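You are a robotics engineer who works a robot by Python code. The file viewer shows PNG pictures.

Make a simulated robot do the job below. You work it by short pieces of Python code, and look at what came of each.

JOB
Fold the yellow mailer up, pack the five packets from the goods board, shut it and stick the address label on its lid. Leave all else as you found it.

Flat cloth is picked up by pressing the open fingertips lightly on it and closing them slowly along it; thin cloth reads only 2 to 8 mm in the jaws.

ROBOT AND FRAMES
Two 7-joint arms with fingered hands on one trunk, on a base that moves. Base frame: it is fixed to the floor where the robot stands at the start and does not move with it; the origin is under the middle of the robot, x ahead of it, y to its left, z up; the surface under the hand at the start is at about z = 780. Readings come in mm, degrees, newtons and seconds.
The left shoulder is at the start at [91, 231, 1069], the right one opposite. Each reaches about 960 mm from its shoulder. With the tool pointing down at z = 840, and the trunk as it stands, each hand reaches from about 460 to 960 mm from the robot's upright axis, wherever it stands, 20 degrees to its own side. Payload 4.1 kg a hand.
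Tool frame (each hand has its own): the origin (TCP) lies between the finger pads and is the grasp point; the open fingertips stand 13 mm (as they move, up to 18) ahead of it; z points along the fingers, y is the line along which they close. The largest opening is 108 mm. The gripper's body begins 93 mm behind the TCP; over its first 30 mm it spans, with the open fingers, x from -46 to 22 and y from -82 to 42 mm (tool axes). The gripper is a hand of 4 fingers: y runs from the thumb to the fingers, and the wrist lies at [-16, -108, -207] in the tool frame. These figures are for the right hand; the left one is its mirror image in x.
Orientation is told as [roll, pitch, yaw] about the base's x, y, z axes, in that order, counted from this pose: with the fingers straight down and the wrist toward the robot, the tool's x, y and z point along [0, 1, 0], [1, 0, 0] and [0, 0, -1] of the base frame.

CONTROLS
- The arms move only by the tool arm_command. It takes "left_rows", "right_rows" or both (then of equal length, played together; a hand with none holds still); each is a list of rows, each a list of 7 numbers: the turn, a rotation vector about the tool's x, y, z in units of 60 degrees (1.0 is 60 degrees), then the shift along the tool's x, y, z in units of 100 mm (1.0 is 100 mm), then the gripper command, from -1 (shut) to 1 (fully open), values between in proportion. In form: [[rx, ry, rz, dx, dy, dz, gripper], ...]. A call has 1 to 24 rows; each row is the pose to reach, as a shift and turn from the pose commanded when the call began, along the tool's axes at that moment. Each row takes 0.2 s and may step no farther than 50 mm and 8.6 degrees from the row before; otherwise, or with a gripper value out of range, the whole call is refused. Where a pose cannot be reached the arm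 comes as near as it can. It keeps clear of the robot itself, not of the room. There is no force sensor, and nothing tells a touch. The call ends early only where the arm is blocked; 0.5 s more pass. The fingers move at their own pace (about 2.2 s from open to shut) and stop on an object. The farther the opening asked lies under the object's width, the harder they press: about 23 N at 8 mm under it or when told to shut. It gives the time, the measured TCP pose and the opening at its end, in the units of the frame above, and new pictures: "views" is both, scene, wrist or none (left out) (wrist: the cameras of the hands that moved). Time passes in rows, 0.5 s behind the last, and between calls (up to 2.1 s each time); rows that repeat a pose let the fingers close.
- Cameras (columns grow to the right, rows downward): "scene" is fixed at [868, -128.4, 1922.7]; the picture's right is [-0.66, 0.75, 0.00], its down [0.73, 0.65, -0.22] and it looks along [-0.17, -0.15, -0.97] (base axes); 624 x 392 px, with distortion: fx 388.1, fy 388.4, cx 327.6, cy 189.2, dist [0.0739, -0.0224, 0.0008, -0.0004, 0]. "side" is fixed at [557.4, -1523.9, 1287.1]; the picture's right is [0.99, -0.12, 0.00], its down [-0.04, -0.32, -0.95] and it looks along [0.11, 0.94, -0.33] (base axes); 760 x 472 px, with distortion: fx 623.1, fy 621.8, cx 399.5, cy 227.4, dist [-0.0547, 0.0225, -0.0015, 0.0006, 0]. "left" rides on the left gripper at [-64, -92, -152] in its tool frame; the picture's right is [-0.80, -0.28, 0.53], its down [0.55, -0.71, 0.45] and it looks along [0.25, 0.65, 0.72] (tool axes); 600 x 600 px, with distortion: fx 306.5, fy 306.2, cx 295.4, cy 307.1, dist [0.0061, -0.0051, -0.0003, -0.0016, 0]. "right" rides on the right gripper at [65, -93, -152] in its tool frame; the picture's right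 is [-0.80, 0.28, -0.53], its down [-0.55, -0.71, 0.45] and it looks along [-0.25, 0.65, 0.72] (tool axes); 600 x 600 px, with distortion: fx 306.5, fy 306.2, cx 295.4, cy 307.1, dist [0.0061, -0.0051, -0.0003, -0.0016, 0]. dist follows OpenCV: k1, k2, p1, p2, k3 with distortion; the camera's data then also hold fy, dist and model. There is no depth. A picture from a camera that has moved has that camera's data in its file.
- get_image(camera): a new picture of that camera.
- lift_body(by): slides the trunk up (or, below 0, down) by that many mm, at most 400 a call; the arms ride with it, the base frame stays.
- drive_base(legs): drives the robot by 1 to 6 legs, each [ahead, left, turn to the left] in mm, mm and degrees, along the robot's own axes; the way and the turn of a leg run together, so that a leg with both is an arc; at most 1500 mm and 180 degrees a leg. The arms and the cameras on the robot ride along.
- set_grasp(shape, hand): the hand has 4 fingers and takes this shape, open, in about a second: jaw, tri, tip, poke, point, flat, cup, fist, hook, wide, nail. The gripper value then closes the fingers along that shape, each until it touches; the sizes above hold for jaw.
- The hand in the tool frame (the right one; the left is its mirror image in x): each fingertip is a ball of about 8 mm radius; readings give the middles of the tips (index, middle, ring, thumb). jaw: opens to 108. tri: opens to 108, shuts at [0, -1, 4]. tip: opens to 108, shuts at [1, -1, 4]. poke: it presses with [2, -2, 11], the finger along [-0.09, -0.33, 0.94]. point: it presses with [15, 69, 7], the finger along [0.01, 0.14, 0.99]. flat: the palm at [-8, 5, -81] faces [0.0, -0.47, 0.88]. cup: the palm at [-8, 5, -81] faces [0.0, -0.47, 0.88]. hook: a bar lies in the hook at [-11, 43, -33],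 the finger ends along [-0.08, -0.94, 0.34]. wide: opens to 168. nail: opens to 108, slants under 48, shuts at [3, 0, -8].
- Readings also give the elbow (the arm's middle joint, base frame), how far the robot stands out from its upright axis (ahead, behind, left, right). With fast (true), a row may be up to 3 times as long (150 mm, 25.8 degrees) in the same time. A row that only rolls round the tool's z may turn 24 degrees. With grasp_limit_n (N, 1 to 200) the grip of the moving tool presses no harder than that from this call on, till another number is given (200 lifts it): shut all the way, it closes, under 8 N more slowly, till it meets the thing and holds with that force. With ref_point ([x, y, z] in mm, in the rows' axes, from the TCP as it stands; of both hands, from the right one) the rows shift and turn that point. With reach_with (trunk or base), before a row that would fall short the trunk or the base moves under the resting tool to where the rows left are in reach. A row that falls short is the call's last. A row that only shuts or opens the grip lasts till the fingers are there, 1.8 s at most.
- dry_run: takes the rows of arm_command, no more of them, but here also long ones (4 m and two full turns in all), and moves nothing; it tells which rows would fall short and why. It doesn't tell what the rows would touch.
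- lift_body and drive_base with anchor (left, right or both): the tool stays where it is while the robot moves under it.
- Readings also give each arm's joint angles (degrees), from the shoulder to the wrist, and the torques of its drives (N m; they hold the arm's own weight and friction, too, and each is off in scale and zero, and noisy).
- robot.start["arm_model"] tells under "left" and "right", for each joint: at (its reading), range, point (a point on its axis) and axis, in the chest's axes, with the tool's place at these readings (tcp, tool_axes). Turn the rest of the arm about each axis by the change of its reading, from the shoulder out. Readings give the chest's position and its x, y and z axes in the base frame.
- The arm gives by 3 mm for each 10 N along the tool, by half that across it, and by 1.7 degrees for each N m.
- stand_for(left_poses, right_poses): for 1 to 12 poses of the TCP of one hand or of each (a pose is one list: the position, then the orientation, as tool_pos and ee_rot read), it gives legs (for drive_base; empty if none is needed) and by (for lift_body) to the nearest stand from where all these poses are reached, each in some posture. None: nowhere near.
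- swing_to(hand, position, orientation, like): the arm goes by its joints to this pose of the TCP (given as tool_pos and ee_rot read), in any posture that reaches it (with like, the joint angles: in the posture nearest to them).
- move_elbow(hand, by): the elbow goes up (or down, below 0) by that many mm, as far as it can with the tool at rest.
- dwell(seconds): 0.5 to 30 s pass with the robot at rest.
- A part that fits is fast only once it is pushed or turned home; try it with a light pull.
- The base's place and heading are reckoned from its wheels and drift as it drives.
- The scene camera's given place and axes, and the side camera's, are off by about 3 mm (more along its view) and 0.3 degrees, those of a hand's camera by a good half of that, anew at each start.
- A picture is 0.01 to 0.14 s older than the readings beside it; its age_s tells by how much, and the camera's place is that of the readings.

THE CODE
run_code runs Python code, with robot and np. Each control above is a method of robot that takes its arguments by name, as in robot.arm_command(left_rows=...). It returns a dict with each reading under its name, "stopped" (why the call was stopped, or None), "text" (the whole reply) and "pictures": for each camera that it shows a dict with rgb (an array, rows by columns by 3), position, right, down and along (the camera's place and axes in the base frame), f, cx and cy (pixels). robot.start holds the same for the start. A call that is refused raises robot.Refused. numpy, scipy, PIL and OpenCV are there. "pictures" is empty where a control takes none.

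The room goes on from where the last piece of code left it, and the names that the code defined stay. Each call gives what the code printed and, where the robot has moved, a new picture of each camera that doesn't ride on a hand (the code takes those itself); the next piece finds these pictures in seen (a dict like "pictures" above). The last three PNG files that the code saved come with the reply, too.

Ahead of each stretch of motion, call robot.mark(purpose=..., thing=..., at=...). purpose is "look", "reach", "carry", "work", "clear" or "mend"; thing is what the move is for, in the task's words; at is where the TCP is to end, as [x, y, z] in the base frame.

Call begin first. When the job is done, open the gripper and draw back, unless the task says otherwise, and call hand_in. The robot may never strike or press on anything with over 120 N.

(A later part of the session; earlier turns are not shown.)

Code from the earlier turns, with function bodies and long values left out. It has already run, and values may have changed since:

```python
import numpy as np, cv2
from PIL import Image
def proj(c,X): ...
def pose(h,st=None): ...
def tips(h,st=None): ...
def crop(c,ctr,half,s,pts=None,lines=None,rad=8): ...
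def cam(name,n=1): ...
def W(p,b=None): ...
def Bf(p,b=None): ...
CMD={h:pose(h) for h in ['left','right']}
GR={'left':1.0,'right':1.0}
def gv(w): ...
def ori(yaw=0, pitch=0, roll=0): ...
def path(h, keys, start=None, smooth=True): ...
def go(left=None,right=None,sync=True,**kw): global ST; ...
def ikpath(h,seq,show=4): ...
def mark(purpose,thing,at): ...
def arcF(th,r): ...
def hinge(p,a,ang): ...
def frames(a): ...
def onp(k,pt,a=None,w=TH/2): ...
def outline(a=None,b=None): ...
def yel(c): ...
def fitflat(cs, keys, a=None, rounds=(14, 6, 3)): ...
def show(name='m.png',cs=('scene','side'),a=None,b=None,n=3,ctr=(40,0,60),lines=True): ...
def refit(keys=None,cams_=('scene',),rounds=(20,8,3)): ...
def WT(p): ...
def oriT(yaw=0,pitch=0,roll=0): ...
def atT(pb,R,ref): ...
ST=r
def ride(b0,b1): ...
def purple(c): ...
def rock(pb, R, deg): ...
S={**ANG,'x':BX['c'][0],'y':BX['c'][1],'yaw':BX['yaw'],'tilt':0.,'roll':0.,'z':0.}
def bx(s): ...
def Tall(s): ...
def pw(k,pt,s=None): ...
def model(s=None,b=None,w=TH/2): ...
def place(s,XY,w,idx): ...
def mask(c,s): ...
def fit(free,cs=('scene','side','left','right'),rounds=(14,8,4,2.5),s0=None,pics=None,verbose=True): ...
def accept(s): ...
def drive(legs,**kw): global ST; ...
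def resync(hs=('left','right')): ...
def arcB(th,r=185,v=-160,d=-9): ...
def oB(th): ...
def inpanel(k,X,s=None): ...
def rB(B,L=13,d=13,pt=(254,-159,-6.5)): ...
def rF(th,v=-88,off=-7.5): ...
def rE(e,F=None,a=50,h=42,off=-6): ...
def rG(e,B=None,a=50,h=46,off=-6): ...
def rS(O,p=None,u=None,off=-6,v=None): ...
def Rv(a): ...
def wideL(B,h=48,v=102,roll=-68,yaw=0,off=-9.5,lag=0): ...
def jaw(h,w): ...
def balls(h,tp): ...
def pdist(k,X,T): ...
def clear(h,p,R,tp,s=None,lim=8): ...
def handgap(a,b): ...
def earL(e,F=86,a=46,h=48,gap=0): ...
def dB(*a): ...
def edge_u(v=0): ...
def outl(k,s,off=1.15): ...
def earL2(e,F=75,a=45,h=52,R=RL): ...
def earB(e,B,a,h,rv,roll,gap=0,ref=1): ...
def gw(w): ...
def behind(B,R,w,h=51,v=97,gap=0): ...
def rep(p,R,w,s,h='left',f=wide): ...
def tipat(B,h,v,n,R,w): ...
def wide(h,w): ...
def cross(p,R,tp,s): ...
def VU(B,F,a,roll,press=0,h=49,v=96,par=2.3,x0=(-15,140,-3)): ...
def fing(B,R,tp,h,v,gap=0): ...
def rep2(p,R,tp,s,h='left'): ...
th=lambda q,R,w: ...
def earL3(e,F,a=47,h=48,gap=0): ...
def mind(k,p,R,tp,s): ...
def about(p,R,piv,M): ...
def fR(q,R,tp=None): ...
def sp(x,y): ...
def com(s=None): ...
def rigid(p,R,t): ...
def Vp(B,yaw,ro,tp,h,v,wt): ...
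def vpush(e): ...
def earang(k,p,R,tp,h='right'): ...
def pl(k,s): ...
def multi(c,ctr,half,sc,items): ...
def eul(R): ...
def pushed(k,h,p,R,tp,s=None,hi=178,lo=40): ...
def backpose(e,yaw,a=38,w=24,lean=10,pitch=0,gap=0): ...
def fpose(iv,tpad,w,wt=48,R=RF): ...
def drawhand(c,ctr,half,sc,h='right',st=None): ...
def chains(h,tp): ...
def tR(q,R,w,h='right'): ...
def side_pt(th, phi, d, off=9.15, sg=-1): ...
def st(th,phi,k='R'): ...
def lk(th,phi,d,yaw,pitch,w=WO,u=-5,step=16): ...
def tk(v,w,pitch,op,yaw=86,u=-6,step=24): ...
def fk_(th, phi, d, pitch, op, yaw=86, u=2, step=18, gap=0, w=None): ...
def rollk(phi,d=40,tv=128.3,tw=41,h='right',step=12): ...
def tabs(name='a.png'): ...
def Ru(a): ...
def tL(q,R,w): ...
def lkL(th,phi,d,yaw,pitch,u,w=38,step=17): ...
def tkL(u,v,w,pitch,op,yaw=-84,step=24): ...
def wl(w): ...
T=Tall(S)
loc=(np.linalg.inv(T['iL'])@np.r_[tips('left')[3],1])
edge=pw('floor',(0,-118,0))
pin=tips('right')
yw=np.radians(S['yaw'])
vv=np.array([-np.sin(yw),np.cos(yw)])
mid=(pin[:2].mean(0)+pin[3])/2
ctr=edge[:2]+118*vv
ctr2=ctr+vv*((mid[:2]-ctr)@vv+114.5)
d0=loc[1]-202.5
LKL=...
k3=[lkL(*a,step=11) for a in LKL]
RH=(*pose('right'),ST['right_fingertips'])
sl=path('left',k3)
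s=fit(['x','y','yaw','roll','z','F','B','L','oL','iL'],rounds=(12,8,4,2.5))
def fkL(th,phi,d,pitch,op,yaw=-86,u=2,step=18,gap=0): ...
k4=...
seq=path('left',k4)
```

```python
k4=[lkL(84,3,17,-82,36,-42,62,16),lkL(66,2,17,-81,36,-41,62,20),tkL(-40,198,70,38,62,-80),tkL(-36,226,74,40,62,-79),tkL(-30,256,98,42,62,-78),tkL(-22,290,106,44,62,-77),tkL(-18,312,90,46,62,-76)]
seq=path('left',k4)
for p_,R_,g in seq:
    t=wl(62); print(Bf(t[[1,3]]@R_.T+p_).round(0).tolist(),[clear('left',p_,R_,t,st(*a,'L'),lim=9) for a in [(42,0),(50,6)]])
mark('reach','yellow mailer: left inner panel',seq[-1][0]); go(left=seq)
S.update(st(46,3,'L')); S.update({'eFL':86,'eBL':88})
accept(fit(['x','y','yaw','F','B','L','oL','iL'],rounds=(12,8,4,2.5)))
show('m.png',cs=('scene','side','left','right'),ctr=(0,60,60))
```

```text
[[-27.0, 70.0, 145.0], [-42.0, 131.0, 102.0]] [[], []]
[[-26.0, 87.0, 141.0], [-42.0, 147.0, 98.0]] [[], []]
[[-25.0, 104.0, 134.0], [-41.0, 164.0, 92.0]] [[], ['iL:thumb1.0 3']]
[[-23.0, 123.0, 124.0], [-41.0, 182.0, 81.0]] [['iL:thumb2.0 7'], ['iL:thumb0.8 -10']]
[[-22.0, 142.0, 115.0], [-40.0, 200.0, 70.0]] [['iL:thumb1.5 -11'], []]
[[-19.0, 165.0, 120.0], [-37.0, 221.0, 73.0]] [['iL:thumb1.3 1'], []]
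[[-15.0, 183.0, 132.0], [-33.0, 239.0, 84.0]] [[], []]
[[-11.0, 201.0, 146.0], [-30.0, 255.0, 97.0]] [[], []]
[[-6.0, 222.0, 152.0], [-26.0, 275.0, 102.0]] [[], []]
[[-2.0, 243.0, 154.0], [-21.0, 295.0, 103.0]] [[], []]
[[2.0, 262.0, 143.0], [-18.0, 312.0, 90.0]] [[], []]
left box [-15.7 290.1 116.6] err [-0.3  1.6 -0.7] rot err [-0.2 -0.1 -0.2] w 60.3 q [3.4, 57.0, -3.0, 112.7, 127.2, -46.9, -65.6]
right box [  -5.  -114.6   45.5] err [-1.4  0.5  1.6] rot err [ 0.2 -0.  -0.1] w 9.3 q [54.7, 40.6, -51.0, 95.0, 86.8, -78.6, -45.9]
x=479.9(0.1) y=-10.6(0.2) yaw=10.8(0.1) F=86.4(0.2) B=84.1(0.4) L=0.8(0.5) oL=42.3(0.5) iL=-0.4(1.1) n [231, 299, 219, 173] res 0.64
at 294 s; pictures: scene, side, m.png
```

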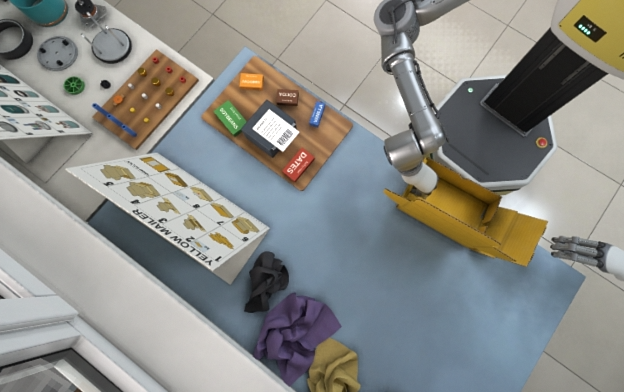

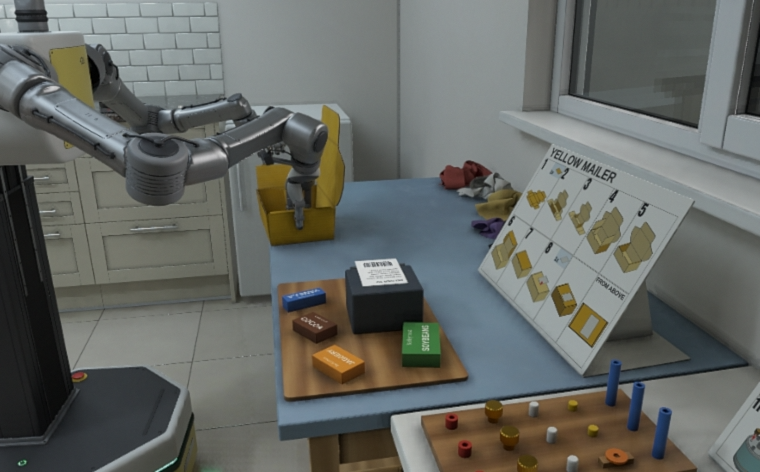

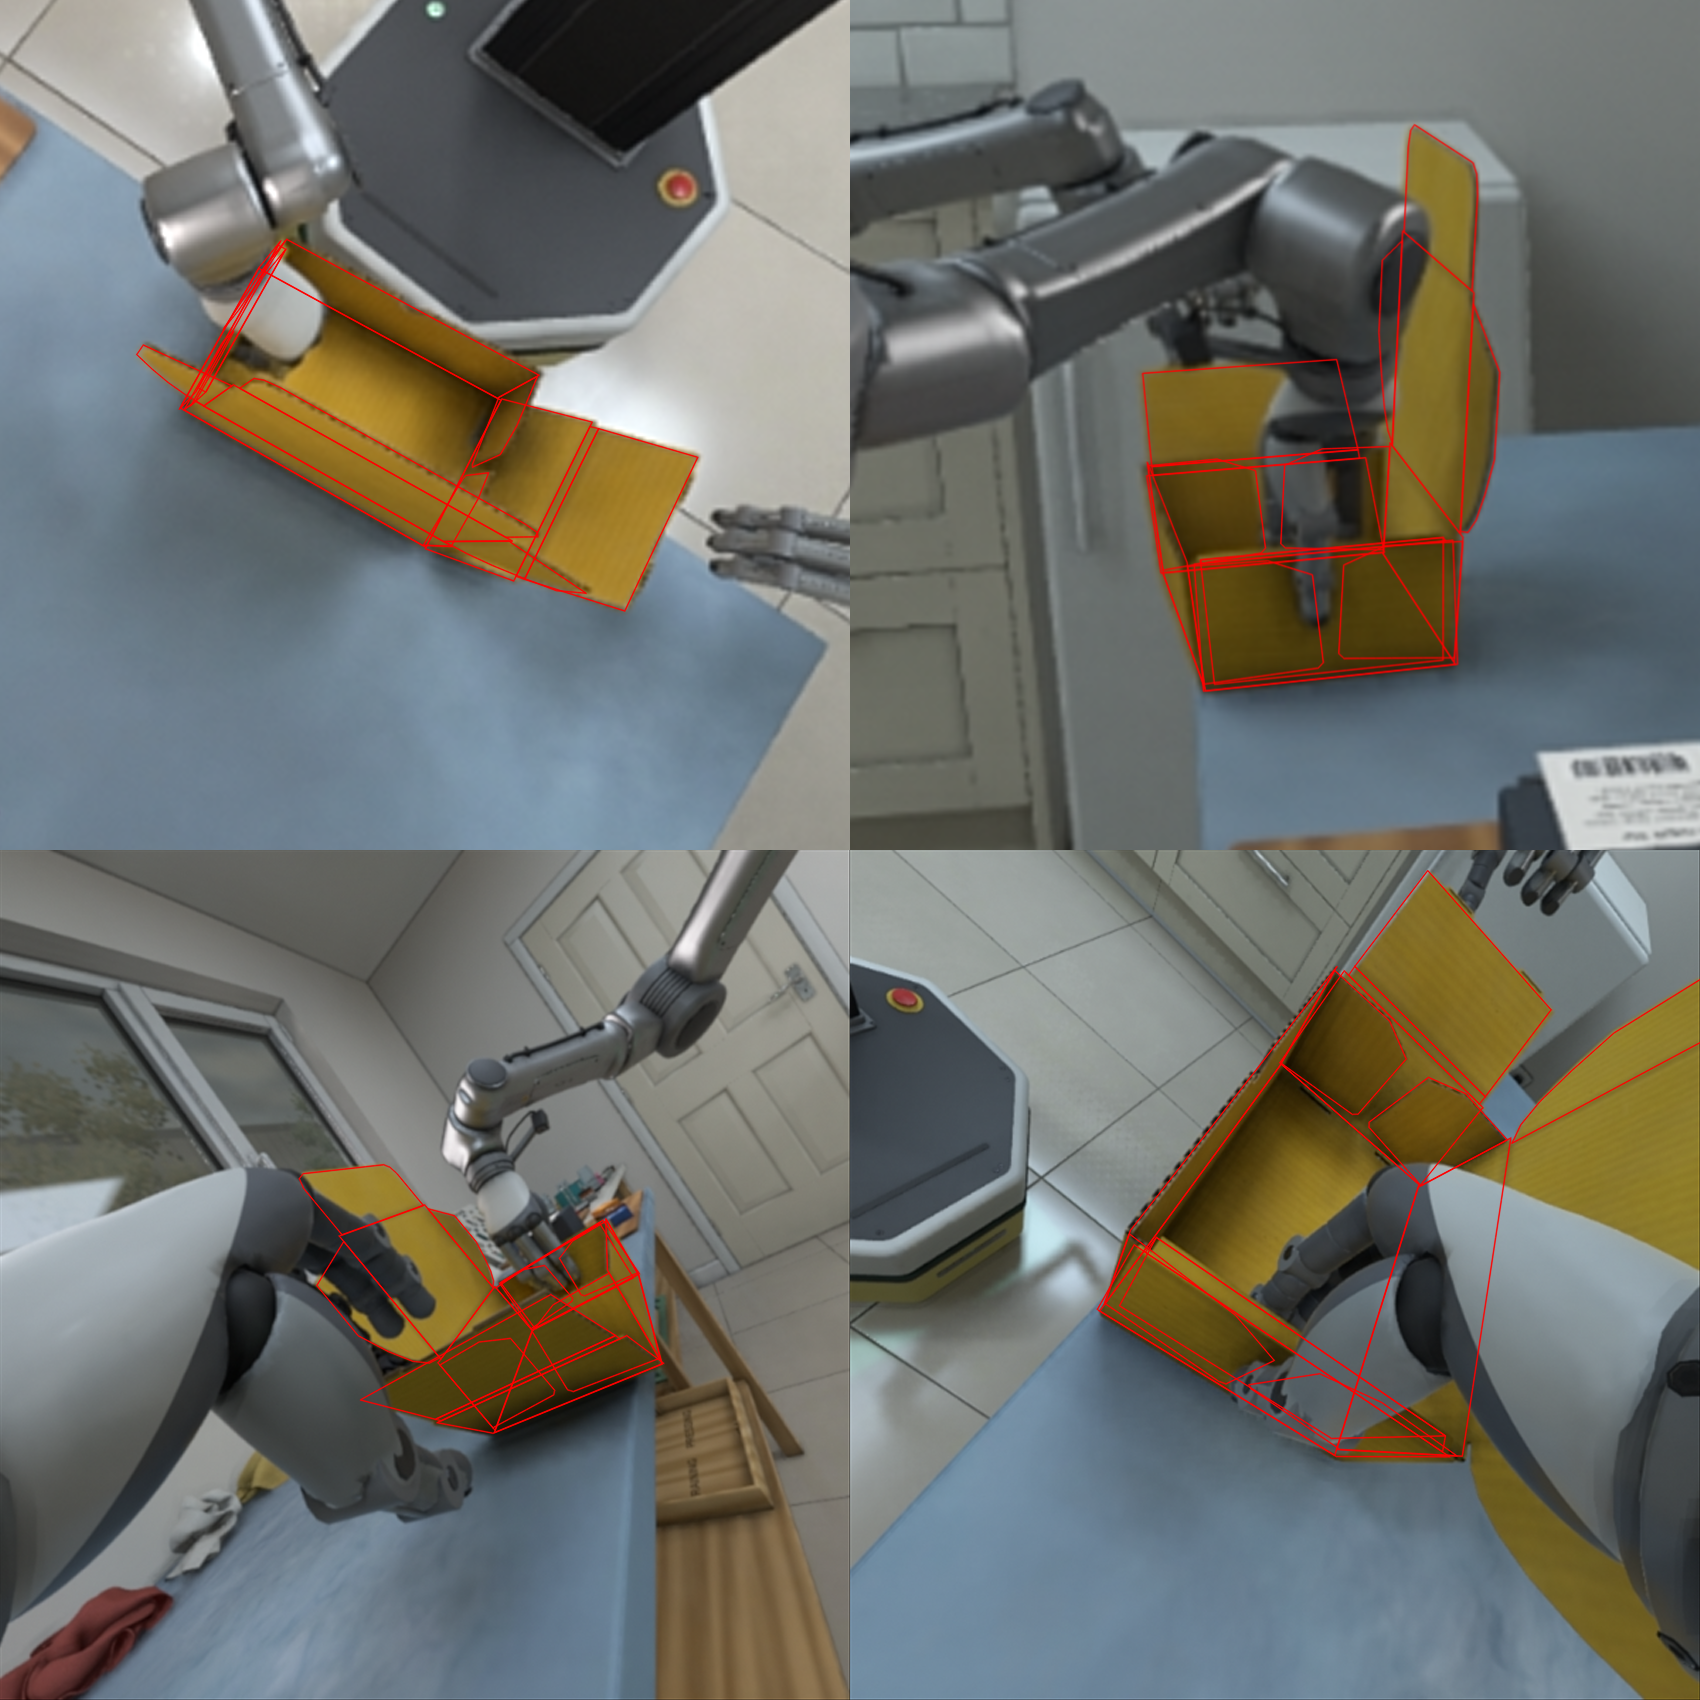

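```python
print(ST['left_fingertips'], wl(62).round(1)); RH=(*pose('right'),ST['right_fingertips'])
A1=[(42,1,52,48,62,-76,2,18,5),(50,1,49,48,62,-78),(62,2,46,47,62,-81),(75,3,43,46,62,-84),(88,6,42,45,62,-86),(90,24,41,45,62,-87),(90,42,41,45,62,-88),(90,60,40,44,62,-89),(90,75,40,44,62,-90),(90,90,40,44,62,-90)]
K1=[fkL(*a) for a in A1]
seq=path('left',[(K1[0][0]+dB(0,16,18),K1[0][1],gw(62),22)]+K1)
for p_,R_,g in seq[:6]:
    t=wl(62); print(Bf(t[[1,3]]@R_.T+p_).round(0).tolist(),clear('left',p_,R_,t,lim=12))
_=ikpath('left',seq,3)
```

```text
[[-9.6, 37.7, 4.8], [9.7, 38.3, 4.1], [27.4, 37.3, 0.1], [4.1, -39.3, 2.3]] [[ -9.1  38.6   3.9]
 [ 10.3  39.    3.9]
 [ 28.6  38.8   0.1]
 [  3.1 -36.    2.1]]
(42, 1, 52, 48, 62) off 29.5 index1.5 tips [[2.0, 239.0, 72.0], [-17.0, 287.0, 17.0]] ['table:thumb3.0 9'] wrist [-54. 488. 104.] gap 286
(50, 1, 49, 48, 62) off 20.5 index1.5 tips [[2.0, 219.0, 91.0], [-16.0, 268.0, 37.0]] [] wrist [-45. 470. 123.] gap 267
(62, 2, 46, 47, 62) off 16.0 index2.0 tips [[2.0, 192.0, 110.0], [-13.0, 243.0, 57.0]] [] wrist [-32. 444. 146.] gap 243
(75, 3, 43, 46, 62) off 11.5 index2.0 tips [[2.0, 160.0, 122.0], [-11.0, 212.0, 70.0]] [] wrist [-19. 413. 163.] gap 213
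(88, 6, 42, 45, 62) off 10.0 index3.0 tips [[2.0, 128.0, 128.0], [-9.0, 181.0, 77.0]] [] wrist [-10. 381. 173.] gap 182
(90, 24, 41, 45, 62) off 9.5 index3.0 tips [[2.0, 109.0, 127.0], [-8.0, 162.0, 75.0]] [] wrist [ -6. 362. 172.] gap 163
(90, 42, 41, 45, 62) off 9.5 index3.0 tips [[2.0, 95.0, 122.0], [-7.0, 149.0, 70.0]] [] wrist [ -1. 348. 167.] gap 150
(90, 60, 40, 44, 62) off 9.0 index3.0 tips [[2.0, 84.0, 113.0], [-6.0, 139.0, 62.0]] [] wrist [  3. 337. 162.] gap 139
(90, 75, 40, 44, 62) off 9.0 index3.0 tips [[2.0, 77.0, 103.0], [-5.0, 133.0, 53.0]] ['eFL:thumb3.0 4', 'oL:thumb3.0 6'] wrist [  8. 330. 153.] gap 131
(90, 90, 40, 44, 62) off 9.0 index3.0 tips [[2.0, 73.0, 93.0], [-5.0, 128.0, 42.0]] ['eBL:thumb3.0 9', 'eFL:thumb3.0 -0', 'oL:thumb3.0 1'] wrist [  8. 325. 142.] gap 126
[[1.0, 259.0, 122.0], [-19.0, 308.0, 68.0]] []
[[2.0, 256.0, 101.0], [-18.0, 305.0, 47.0]] ['iL:index2.7 8']
[[2.0, 250.0, 84.0], [-17.0, 298.0, 29.0]] ['iL:index2.0 7']
[[2.0, 238.0, 73.0], [-17.0, 286.0, 18.0]] ['iL:index1.5 4', 'table:thumb3.0 10']
[[2.0, 225.0, 85.0], [-16.0, 274.0, 31.0]] ['iL:middle1.7 -10']
[[2.0, 211.0, 97.0], [-15.0, 261.0, 42.0]] ['iL:ring3.0 -5']
0 [  4.  54.  -5. 110. 126. -48. -68.] err 0.0 elbow [ -4. 552. 951.]
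3 [  4.  48.  -8. 105. 125. -49. -74.] err 0.0 elbow [  2. 526. 919.]
6 [ 10.  50. -12. 109. 123. -47. -68.] err 0.0 elbow [ 36. 528. 932.]
9 [ 17.  49. -18. 110. 118. -46. -62.] err 0.0 elbow [ 78. 519. 940.]
12 [ 23.  45. -24. 108. 115. -46. -59.] err 0.0 elbow [113. 494. 934.]
14 [ 25.  42. -26. 104. 114. -47. -62.] err 0.0 elbow [125. 475. 923.]
at 294 s; pictures: none, as the robot has not moved
```

```python
def wl(w):
    t=jaw('left',w); t[3,1]+=np.interp(w,[0,38,60],[0,2,0]); return t
A1=[(42,1,58,48,61,-76,2,18,4),(50,1,52,48,61,-78),(62,2,47,47,61,-81),(75,3,43,46,61,-84),(88,6,42,45,61,-86),(90,24,41,45,61,-87),(90,42,41,45,61,-88),(90,60,40,44,61,-89),(90,75,40,44,61,-90),(90,88,40,43,61,-90)]
K1=[fkL(*a) for a in A1]
K1=[(k[0],k[1],GR['left'],k[3]) for k in K1]
s0=path('left',[(K1[0][0]+dB(0,14,18),K1[0][1],None,22),K1[0]]); s1=path('left',K1[1:5]+[k[:3]+(12,) for k in K1[5:]],start=s0[-1])
mark('work','yellow mailer: left inner panel',s1[-1][0]); go(left=s0+s1)
S.update(st(90,88,'L')); S.update({'eFL':91,'eBL':92})
show('m.png',cs=('scene','side','left','right'),ctr=(0,60,60))
print(Bf(tips('left')).round(1))
```

```text
(42, 1, 58, 48, 61) off 28.0 index1.7 tips [[2.0, 242.0, 77.0], [-17.0, 292.0, 21.0]] [] wrist [-54. 491. 109.] gap 289
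(50, 1, 52, 48, 61) off 20.5 index1.7 tips [[2.0, 221.0, 93.0], [-16.0, 271.0, 37.0]] [] wrist [-45. 471. 126.] gap 269
(62, 2, 47, 47, 61) off 16.5 index2.0 tips [[2.0, 193.0, 111.0], [-13.0, 245.0, 56.0]] [] wrist [-32. 445. 148.] gap 244
(75, 3, 43, 46, 61) off 11.5 index2.0 tips [[2.0, 160.0, 122.0], [-10.0, 214.0, 68.0]] [] wrist [-19. 413. 164.] gap 213
(88, 6, 42, 45, 61) off 10.0 index3.0 tips [[2.0, 128.0, 128.0], [-9.0, 183.0, 75.0]] [] wrist [-10. 380. 174.] gap 182
(90, 24, 41, 45, 61) off 9.5 index3.0 tips [[2.0, 109.0, 127.0], [-8.0, 164.0, 74.0]] [] wrist [ -6. 361. 172.] gap 163
(90, 42, 41, 45, 61) off 9.5 index3.0 tips [[2.0, 95.0, 122.0], [-7.0, 151.0, 69.0]] [] wrist [ -1. 348. 168.] gap 150
(90, 60, 40, 44, 61) off 9.0 index3.0 tips [[2.0, 84.0, 113.0], [-6.0, 141.0, 60.0]] [] wrist [  3. 336. 162.] gap 139
(90, 75, 40, 44, 61) off 9.0 index3.0 tips [[2.0, 77.0, 103.0], [-5.0, 134.0, 51.0]] ['eFL:thumb3.0 6', 'oL:thumb3.0 7'] wrist [  8. 329. 153.] gap 131
(90, 88, 40, 43, 61) off 9.0 index3.0 tips [[2.0, 73.0, 94.0], [-5.0, 131.0, 43.0]] ['eFL:thumb3.0 3', 'oL:thumb3.0 4'] wrist [  8. 324. 148.] gap 126
left box [ -7.3 103.7  71. ] err [ 1.  -0.6  0.3] rot err [-0.4 -0.2 -0. ] w 61.4 q [24.4, 42.7, -26.2, 105.0, 113.1, -47.3, -61.2]
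right box [  -3.3 -115.6   44.1] err [0.  0.3 0.2] rot err [ 0.2 -0.  -0.1] w 10.4 q [54.7, 40.6, -51.1, 95.0, 86.7, -78.6, -45.8]
[[-17.1  72.5  94.2]
 [  2.9  72.4  95.1]
 [ 20.   76.6  96.6]
 [ -3.6 130.4  42. ]]
at 298 s; pictures: scene, side, m.png
```

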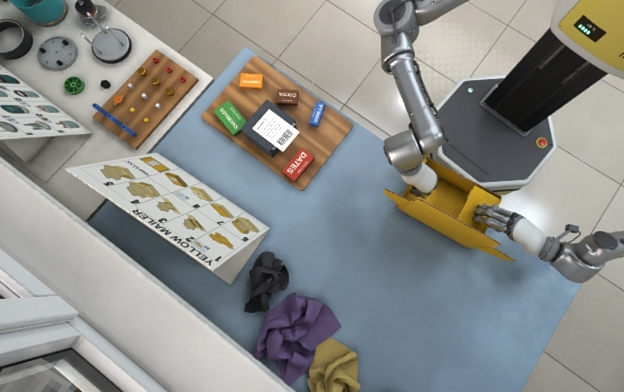

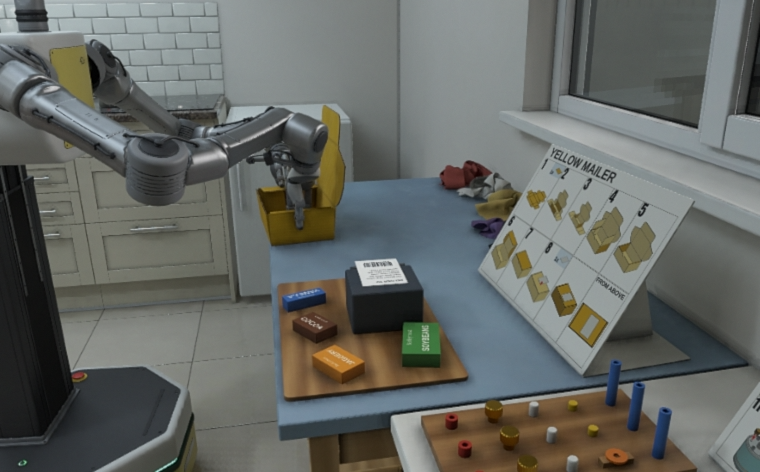

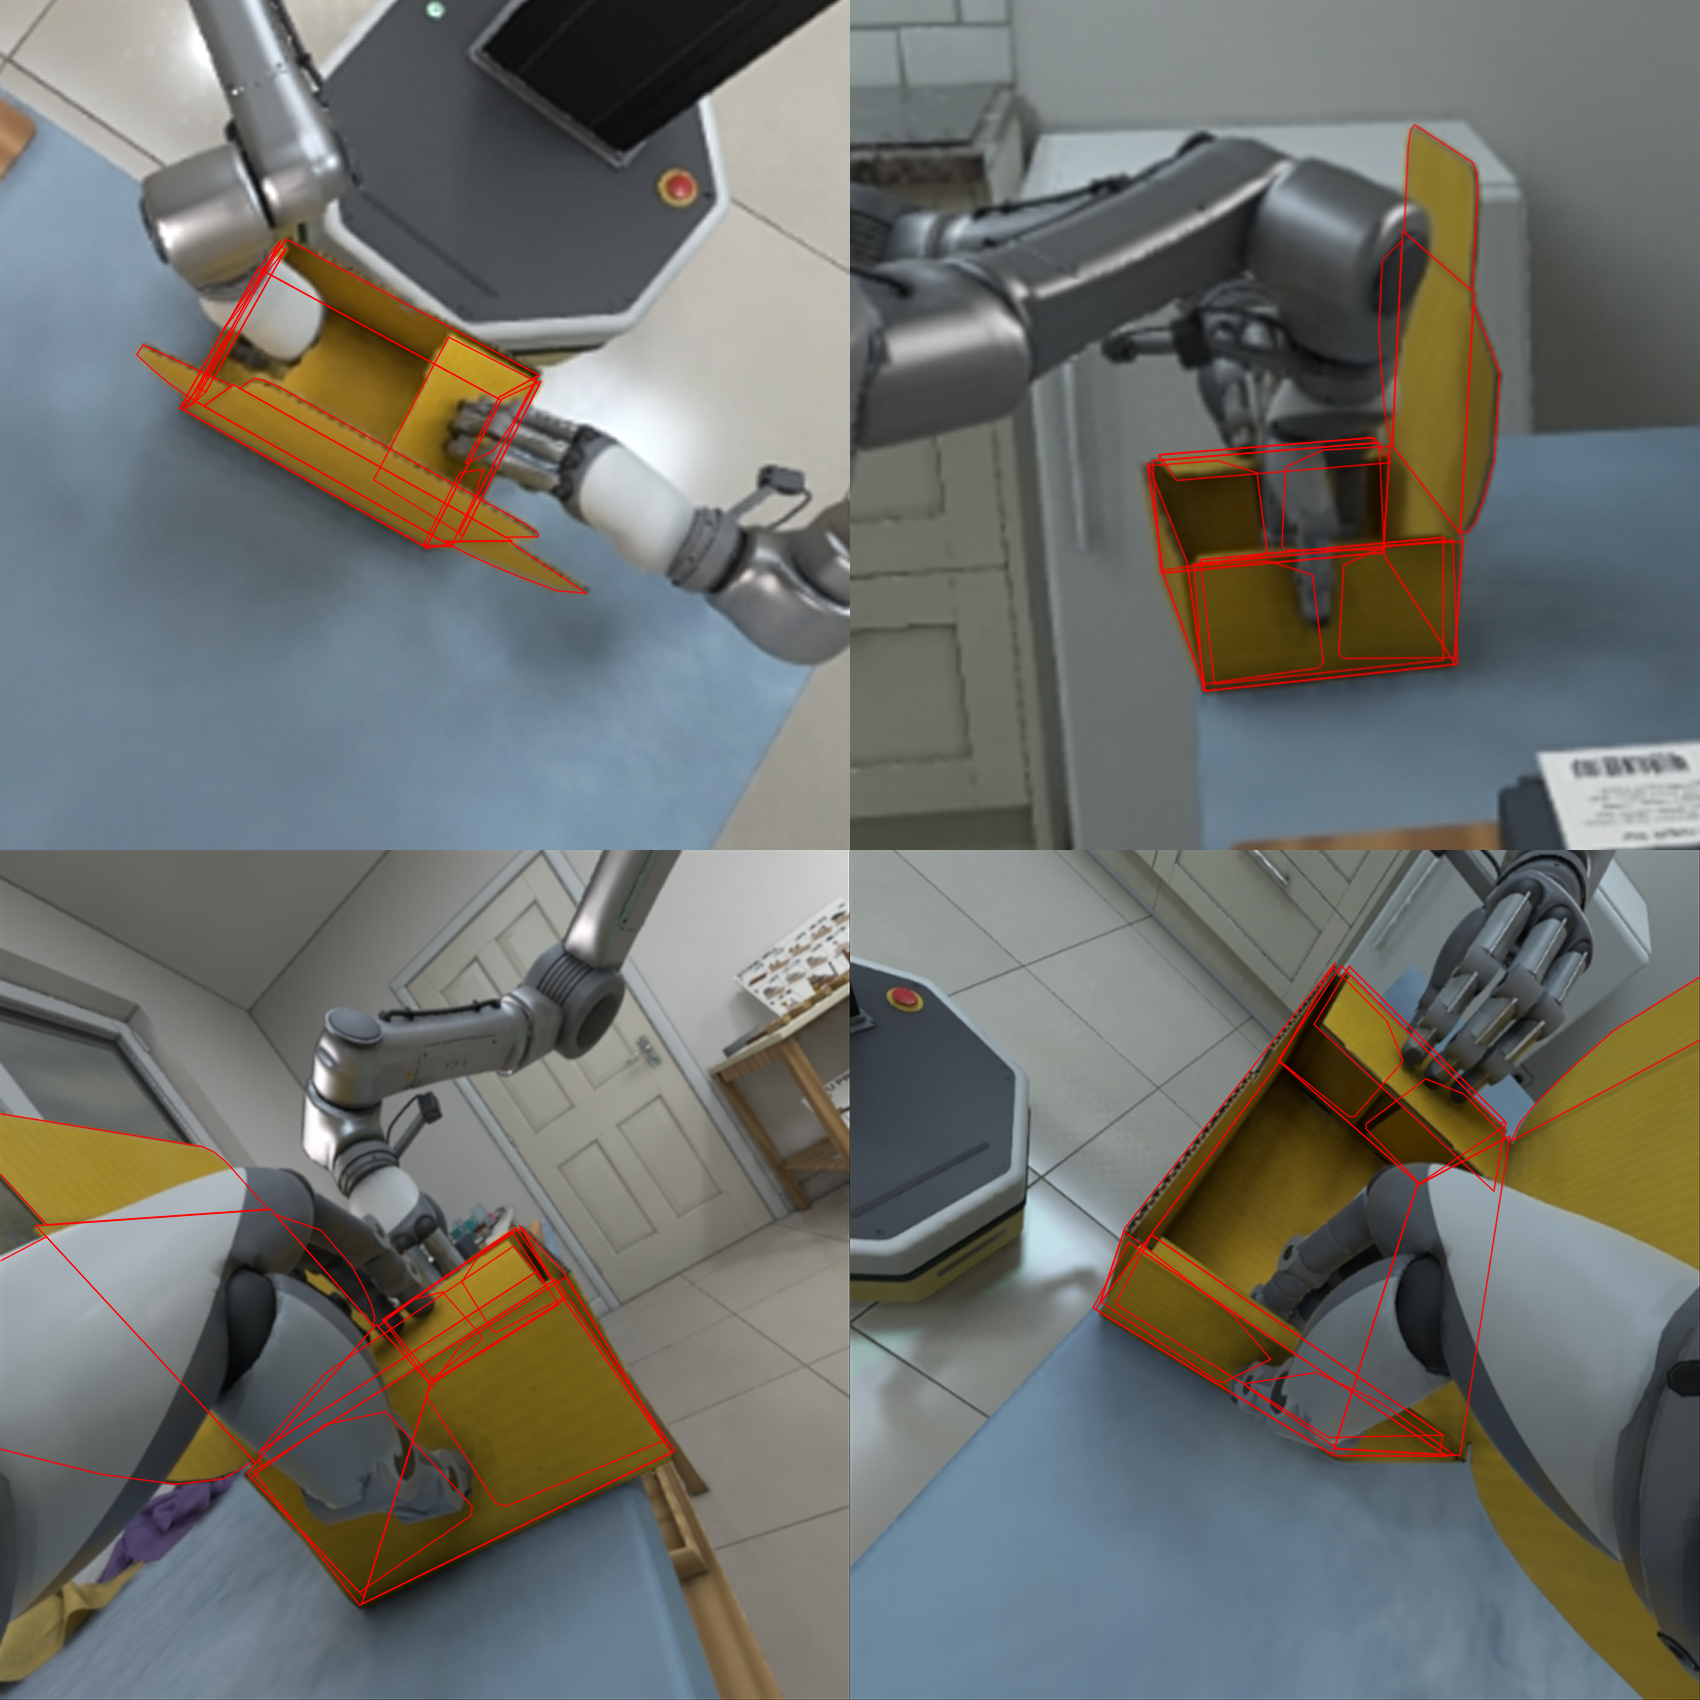

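```python
K2=[rollk(a,h='left',tv=128.6) for a in (102,114,126,138,150)]
K2=[(k[0],k[1],gw((k[2]+1)*54),12,1.5) for k in K2]
def endk(pitch,op,cmd,rows,tv=128.4):
    R=ori(-90,pitch); return (W((-5,tv,41))-R@jaw('left',op)[3],R,gw(cmd),12,rows)
seq=path('left',K2+[endk(12,22,20,1.5),endk(11,14,8,2),endk(10,10,0,2),endk(10,10,0,4)])
print(len(seq),Bf(seq[-1][0])); _=ikpath('left',seq,4)
mark('work','yellow mailer: left inner panel',seq[-1][0]); go(left=seq,grasp_limit_n=30)
print(Bf(tips('left')).round(1),Bf(tips('right')).round(1))
def tabsR(name='a.png'):
    c=cam('right',6); L=[np.array([W((u,v,2.3)) for u,v in [(a,109),(b,109),(b,114),(a,114),(a,109)]]) for a,b in [(-53,-25),(25,53)]]
    ims=[crop(c,proj(c,W((0,112,30))),(100,100),4.5,None,l)[0] for l in (L,None)]; Image.fromarray(np.clip(np.hstack(ims).astype(float)*1.6,0,255).astype(np.uint8)).save(name)
tabsR()
```

```text
102 op 55 pitch 38 [[-17.0, 72.0, 84.0], [2.0, 71.0, 84.0], [20.0, 74.0, 87.0], [-5.0, 129.0, 41.0]] ['oL:thumb3.0 1', 'iL:index3.0 -0']
114 op 50 pitch 32 [[-17.0, 72.0, 74.0], [2.0, 72.0, 75.0], [21.0, 74.0, 78.0], [-5.0, 129.0, 41.0]] ['oL:thumb3.0 1', 'iL:index3.0 -0']
126 op 44 pitch 26 [[-16.0, 74.0, 66.0], [3.0, 74.0, 66.0], [21.0, 76.0, 69.0], [-5.0, 129.0, 41.0]] ['oL:thumb3.0 1', 'iL:index3.0 -0']
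138 op 37 pitch 20 [[-16.0, 78.0, 58.0], [3.0, 78.0, 58.0], [22.0, 79.0, 61.0], [-5.0, 129.0, 41.0]] ['oL:thumb3.0 1', 'iL:index3.0 -0']
150 op 30 pitch 13 [[-15.0, 83.0, 50.0], [4.0, 83.0, 50.0], [22.0, 84.0, 54.0], [-5.0, 129.0, 41.0]] ['oL:thumb3.0 1', 'iL:index3.0 -0']
17 [ -4.75 115.27  46.21]
0 [ 26.  44. -29. 106. 109. -46. -57.] err 0.0 elbow [133. 480. 935.]
4 [ 34.  47. -40. 110.  91. -47. -37.] err 0.0 elbow [167. 487. 972.]
8 [ 39.  48. -45. 111.  82. -54. -26.] err 0.0 elbow [192. 480. 992.]
12 [ 40.  48. -46. 111.  81. -55. -25.] err 0.0 elbow [194. 481. 996.]
16 [ 40.  48. -46. 111.  81. -55. -25.] err 0.0 elbow [194. 481. 996.]
left box [ -3.4 115.5  45.5] err [ 1.3  0.3 -0.7] rot err [-0.  -0.3 -0. ] w 23.5 q [40.9, 49.5, -47.6, 112.0, 81.5, -53.1, -24.7]
right box [  -3.3 -114.8   45.6] err [-0.1  1.   1.7] rot err [ 0.3 -0.  -0.1] w 10.4 q [54.6, 40.7, -51.1, 95.1, 86.6, -78.5, -45.7]
[[-11.4  96.8  44.5]
 [  6.4  97.3  44.6]
 [ 24.9  94.8  49. ]
 [ -3.8 127.   42.1]] [[ -13.2 -103.5   40. ]
 [   6.7 -103.    40.5]
 [  23.3 -104.    45.8]
 [  -4.2 -123.2   46.6]]
at 302 s; pictures: scene, side, a.png
```

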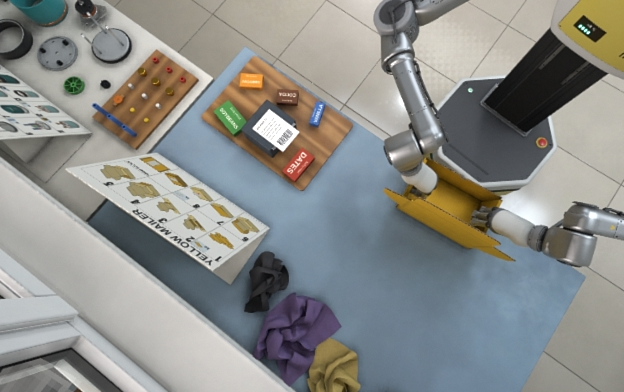

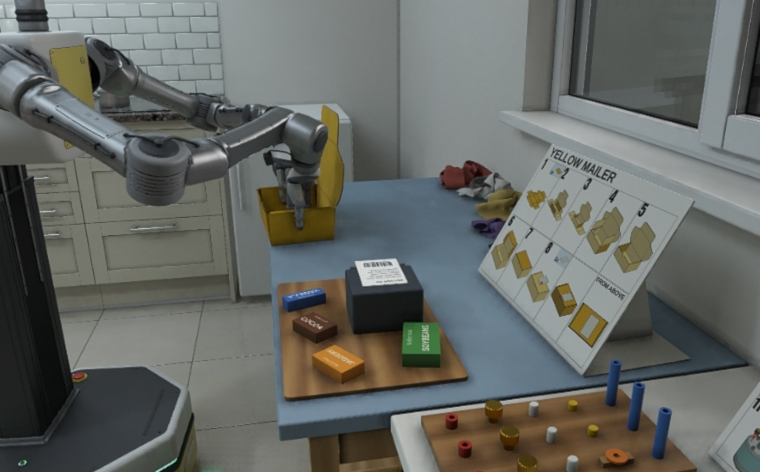

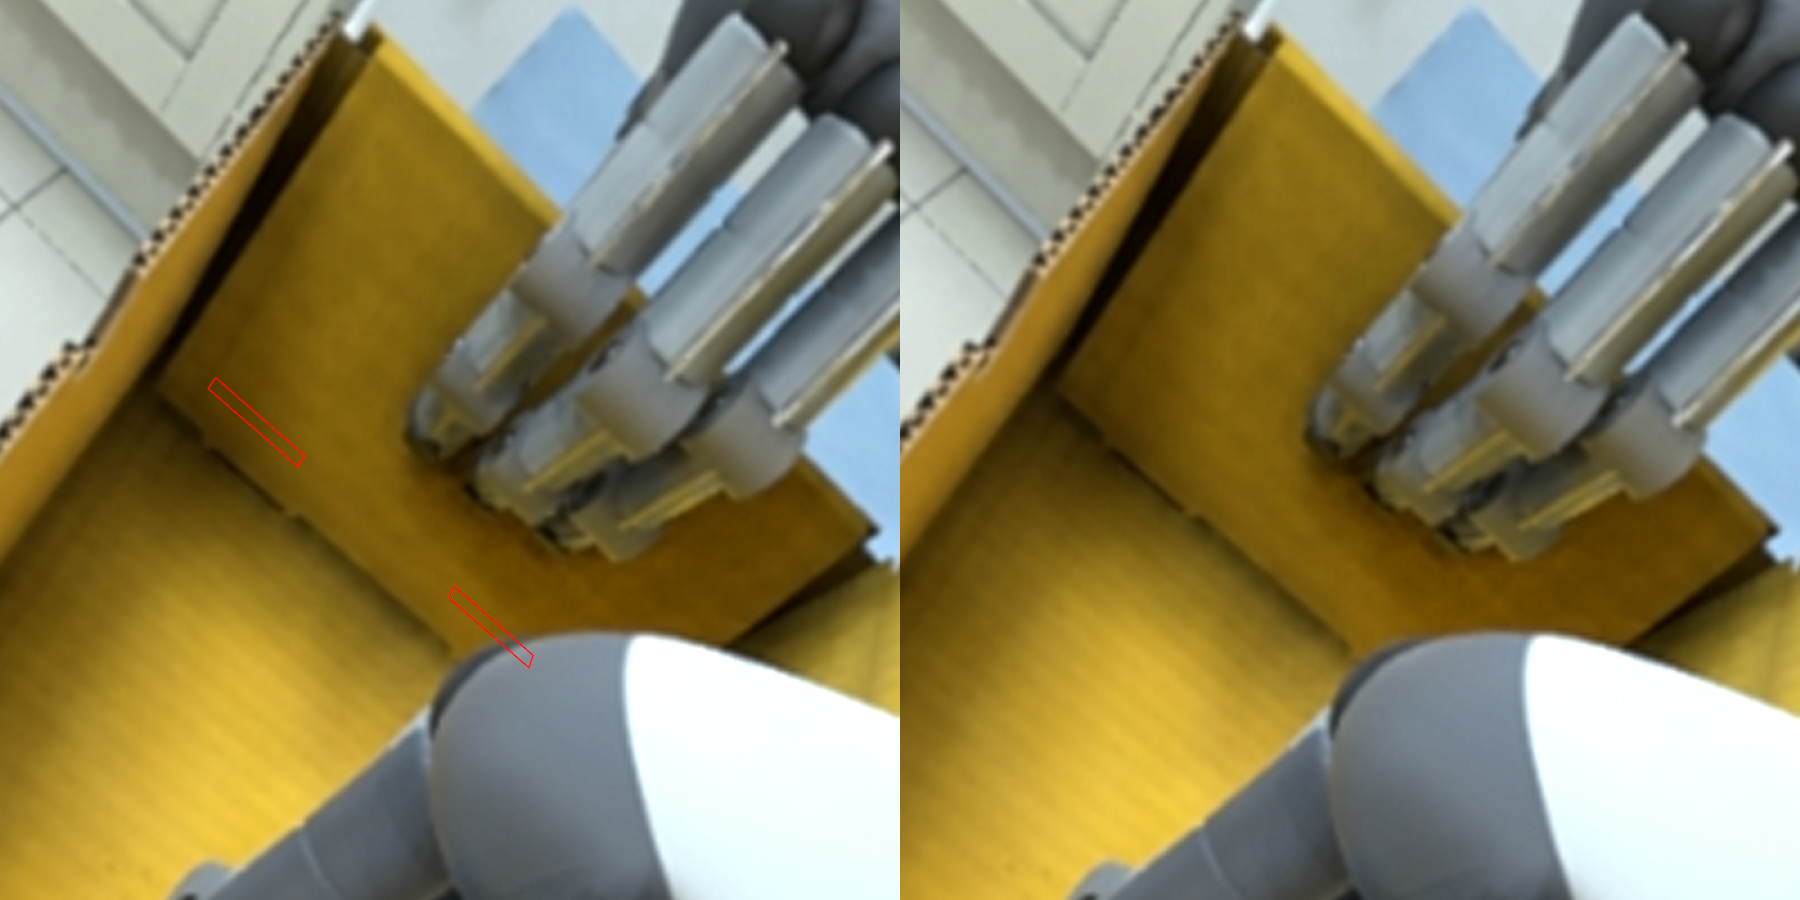

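```python
p,R=CMD['left']; piv=W((-5,119,42.5))
p2,R2=about(p,R,piv,Ru(-12)); print(eul(R2),Bf(p2))
mark('work','yellow mailer: left inner panel',p2)
go(left=path('left',[(p2,R2,-1,12,4),(p2,R2,-1,12,2)]))
print(Bf(tips('left')).round(1)); tabsR()
```

```text
[-90.  22.   0.] [ -4.75 116.12  46.9 ]
left box [ -4.3 118.3  44.7] err [ 0.4  2.2 -2.2] rot err [ 0.5 -0.1 -0.3] w 15.0 q [34.8, 49.9, -41.5, 110.2, 92.3, -46.7, -37.8]
right box [  -4.1 -116.6   44.8] err [-0.8 -0.8  0.9] rot err [ 0.2 -0.  -0.1] w 10.0 q [54.6, 40.7, -51.1, 95.1, 86.6, -78.6, -45.8]
[[-12.2 105.1  46.1]
 [  5.7 104.6  47.6]
 [ 23.5 103.6  51.5]
 [ -5.4 124.3  41.3]]
at 303 s; pictures: scene, side, a.png
```

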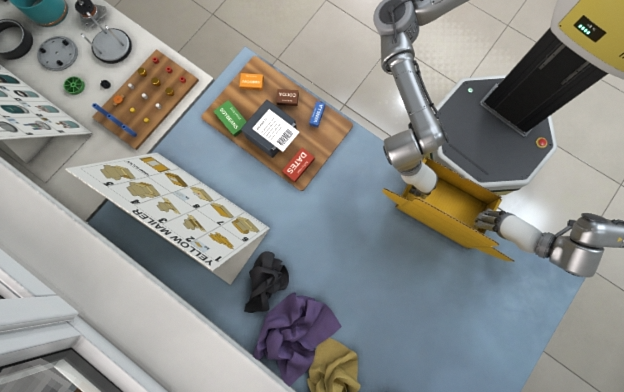

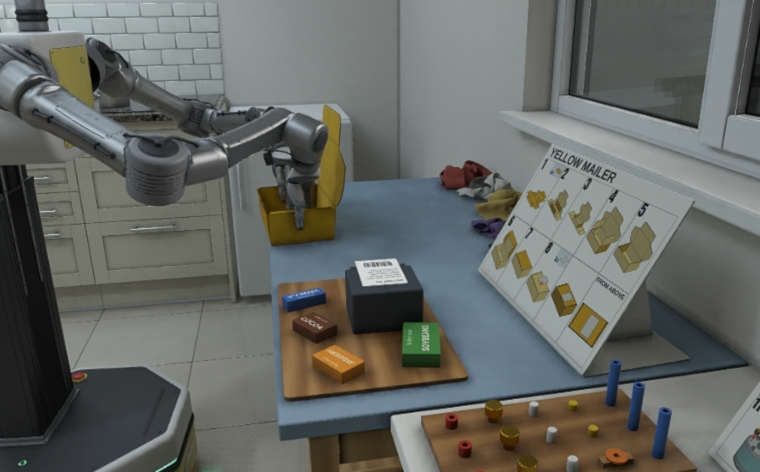

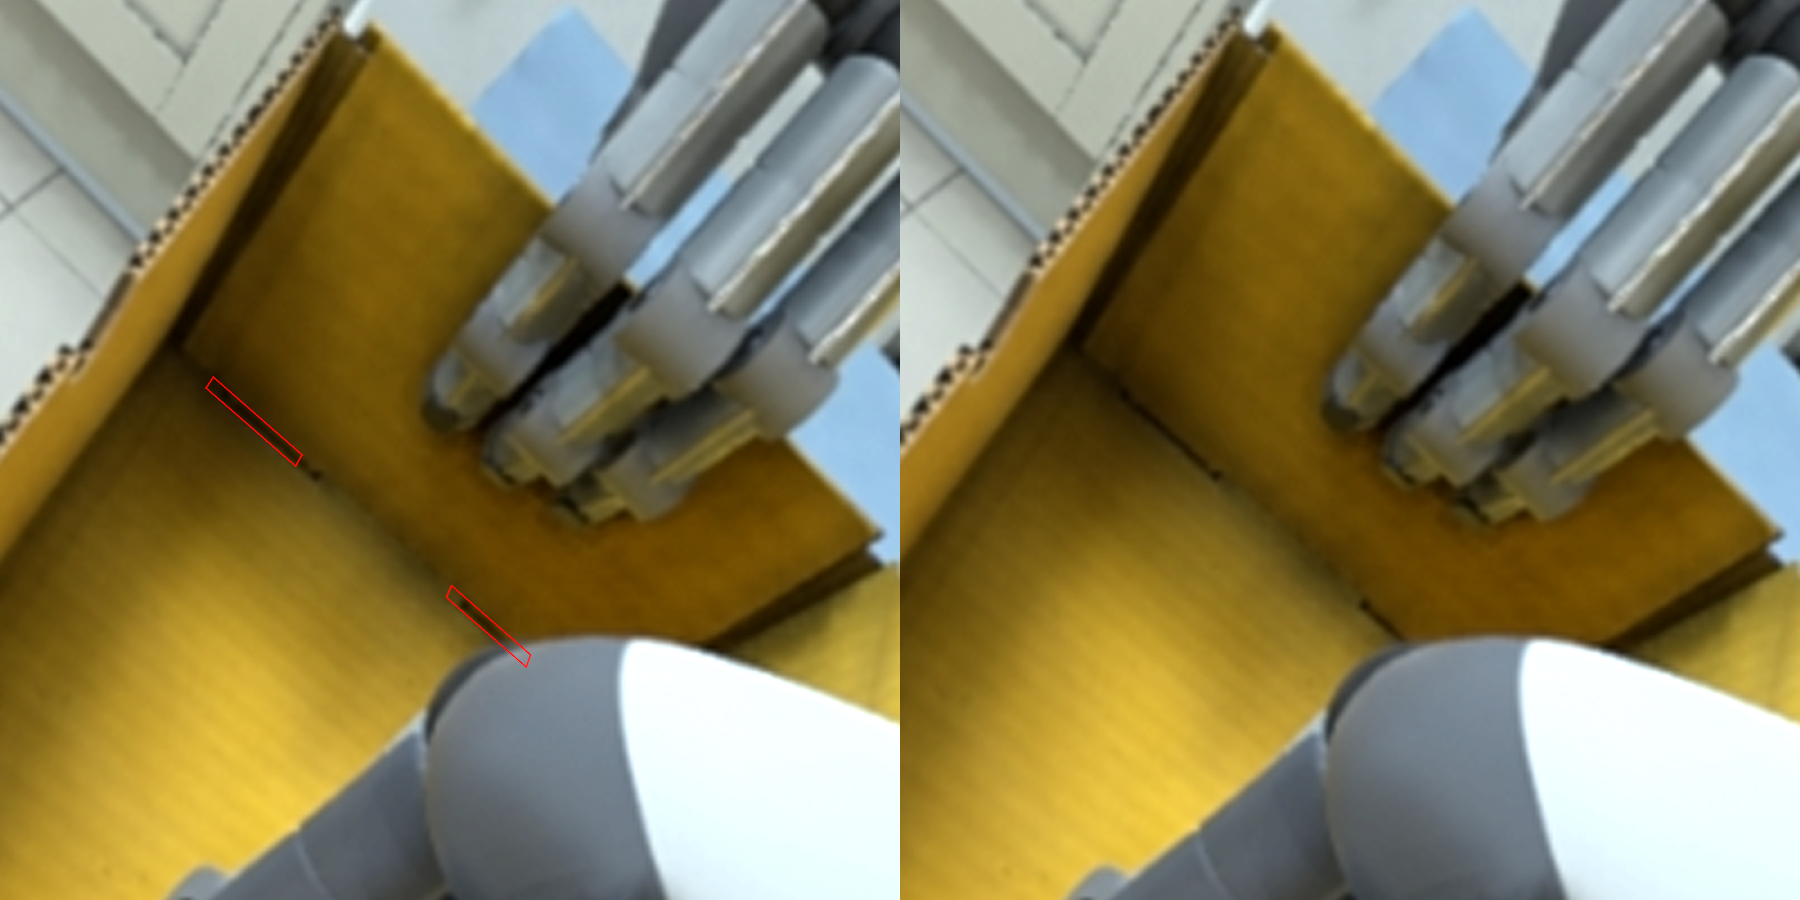

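```python
p,R=CMD['left']; piv=W((-5,116,42.5))
p2,R2=about(p,R,piv,Ru(10))
mark('work','yellow mailer: left tabs',p2)
go(left=path('left',[(p2,R2,-1,12,3)]))
print(Bf(tips('left')).round(1)); tabsR()
S.update(st(90,180,'L')); S.update({'eFL':90,'eBL':90,'eFR':90,'eBR':90})
CS=cam('scene',10); CD=cam('side',10)
im,o1=crop(CS,(276,117),(75,75),8); Image.fromarray(im).save('b.png'); print(o1)
im,o2=crop(CD,(370,325),(100,75),8); Image.fromarray(im).save('m.png'); print(o2)
```

```text
left box [ -3.  115.9  45.3] err [ 1.8  0.6 -1.6] rot err [-0.3 -0.2 -0.3] w 13.0 q [40.0, 49.8, -46.5, 111.8, 83.6, -51.7, -27.1]
right box [  -4.1 -116.8   44.8] err [-0.8 -1.   0.9] rot err [ 0.2 -0.  -0.1] w 10.0 q [54.6, 40.7, -51.1, 95.1, 86.6, -78.6, -45.8]
[[-10.4 103.3  44.6]
 [  6.8 101.5  45.6]
 [ 24.7 101.1  49.8]
 [ -4.5 123.7  41.9]]
(201, 42, 8)
(270, 250, 8)
at 304 s; pictures: scene, side, a.png, b.png, m.png
```

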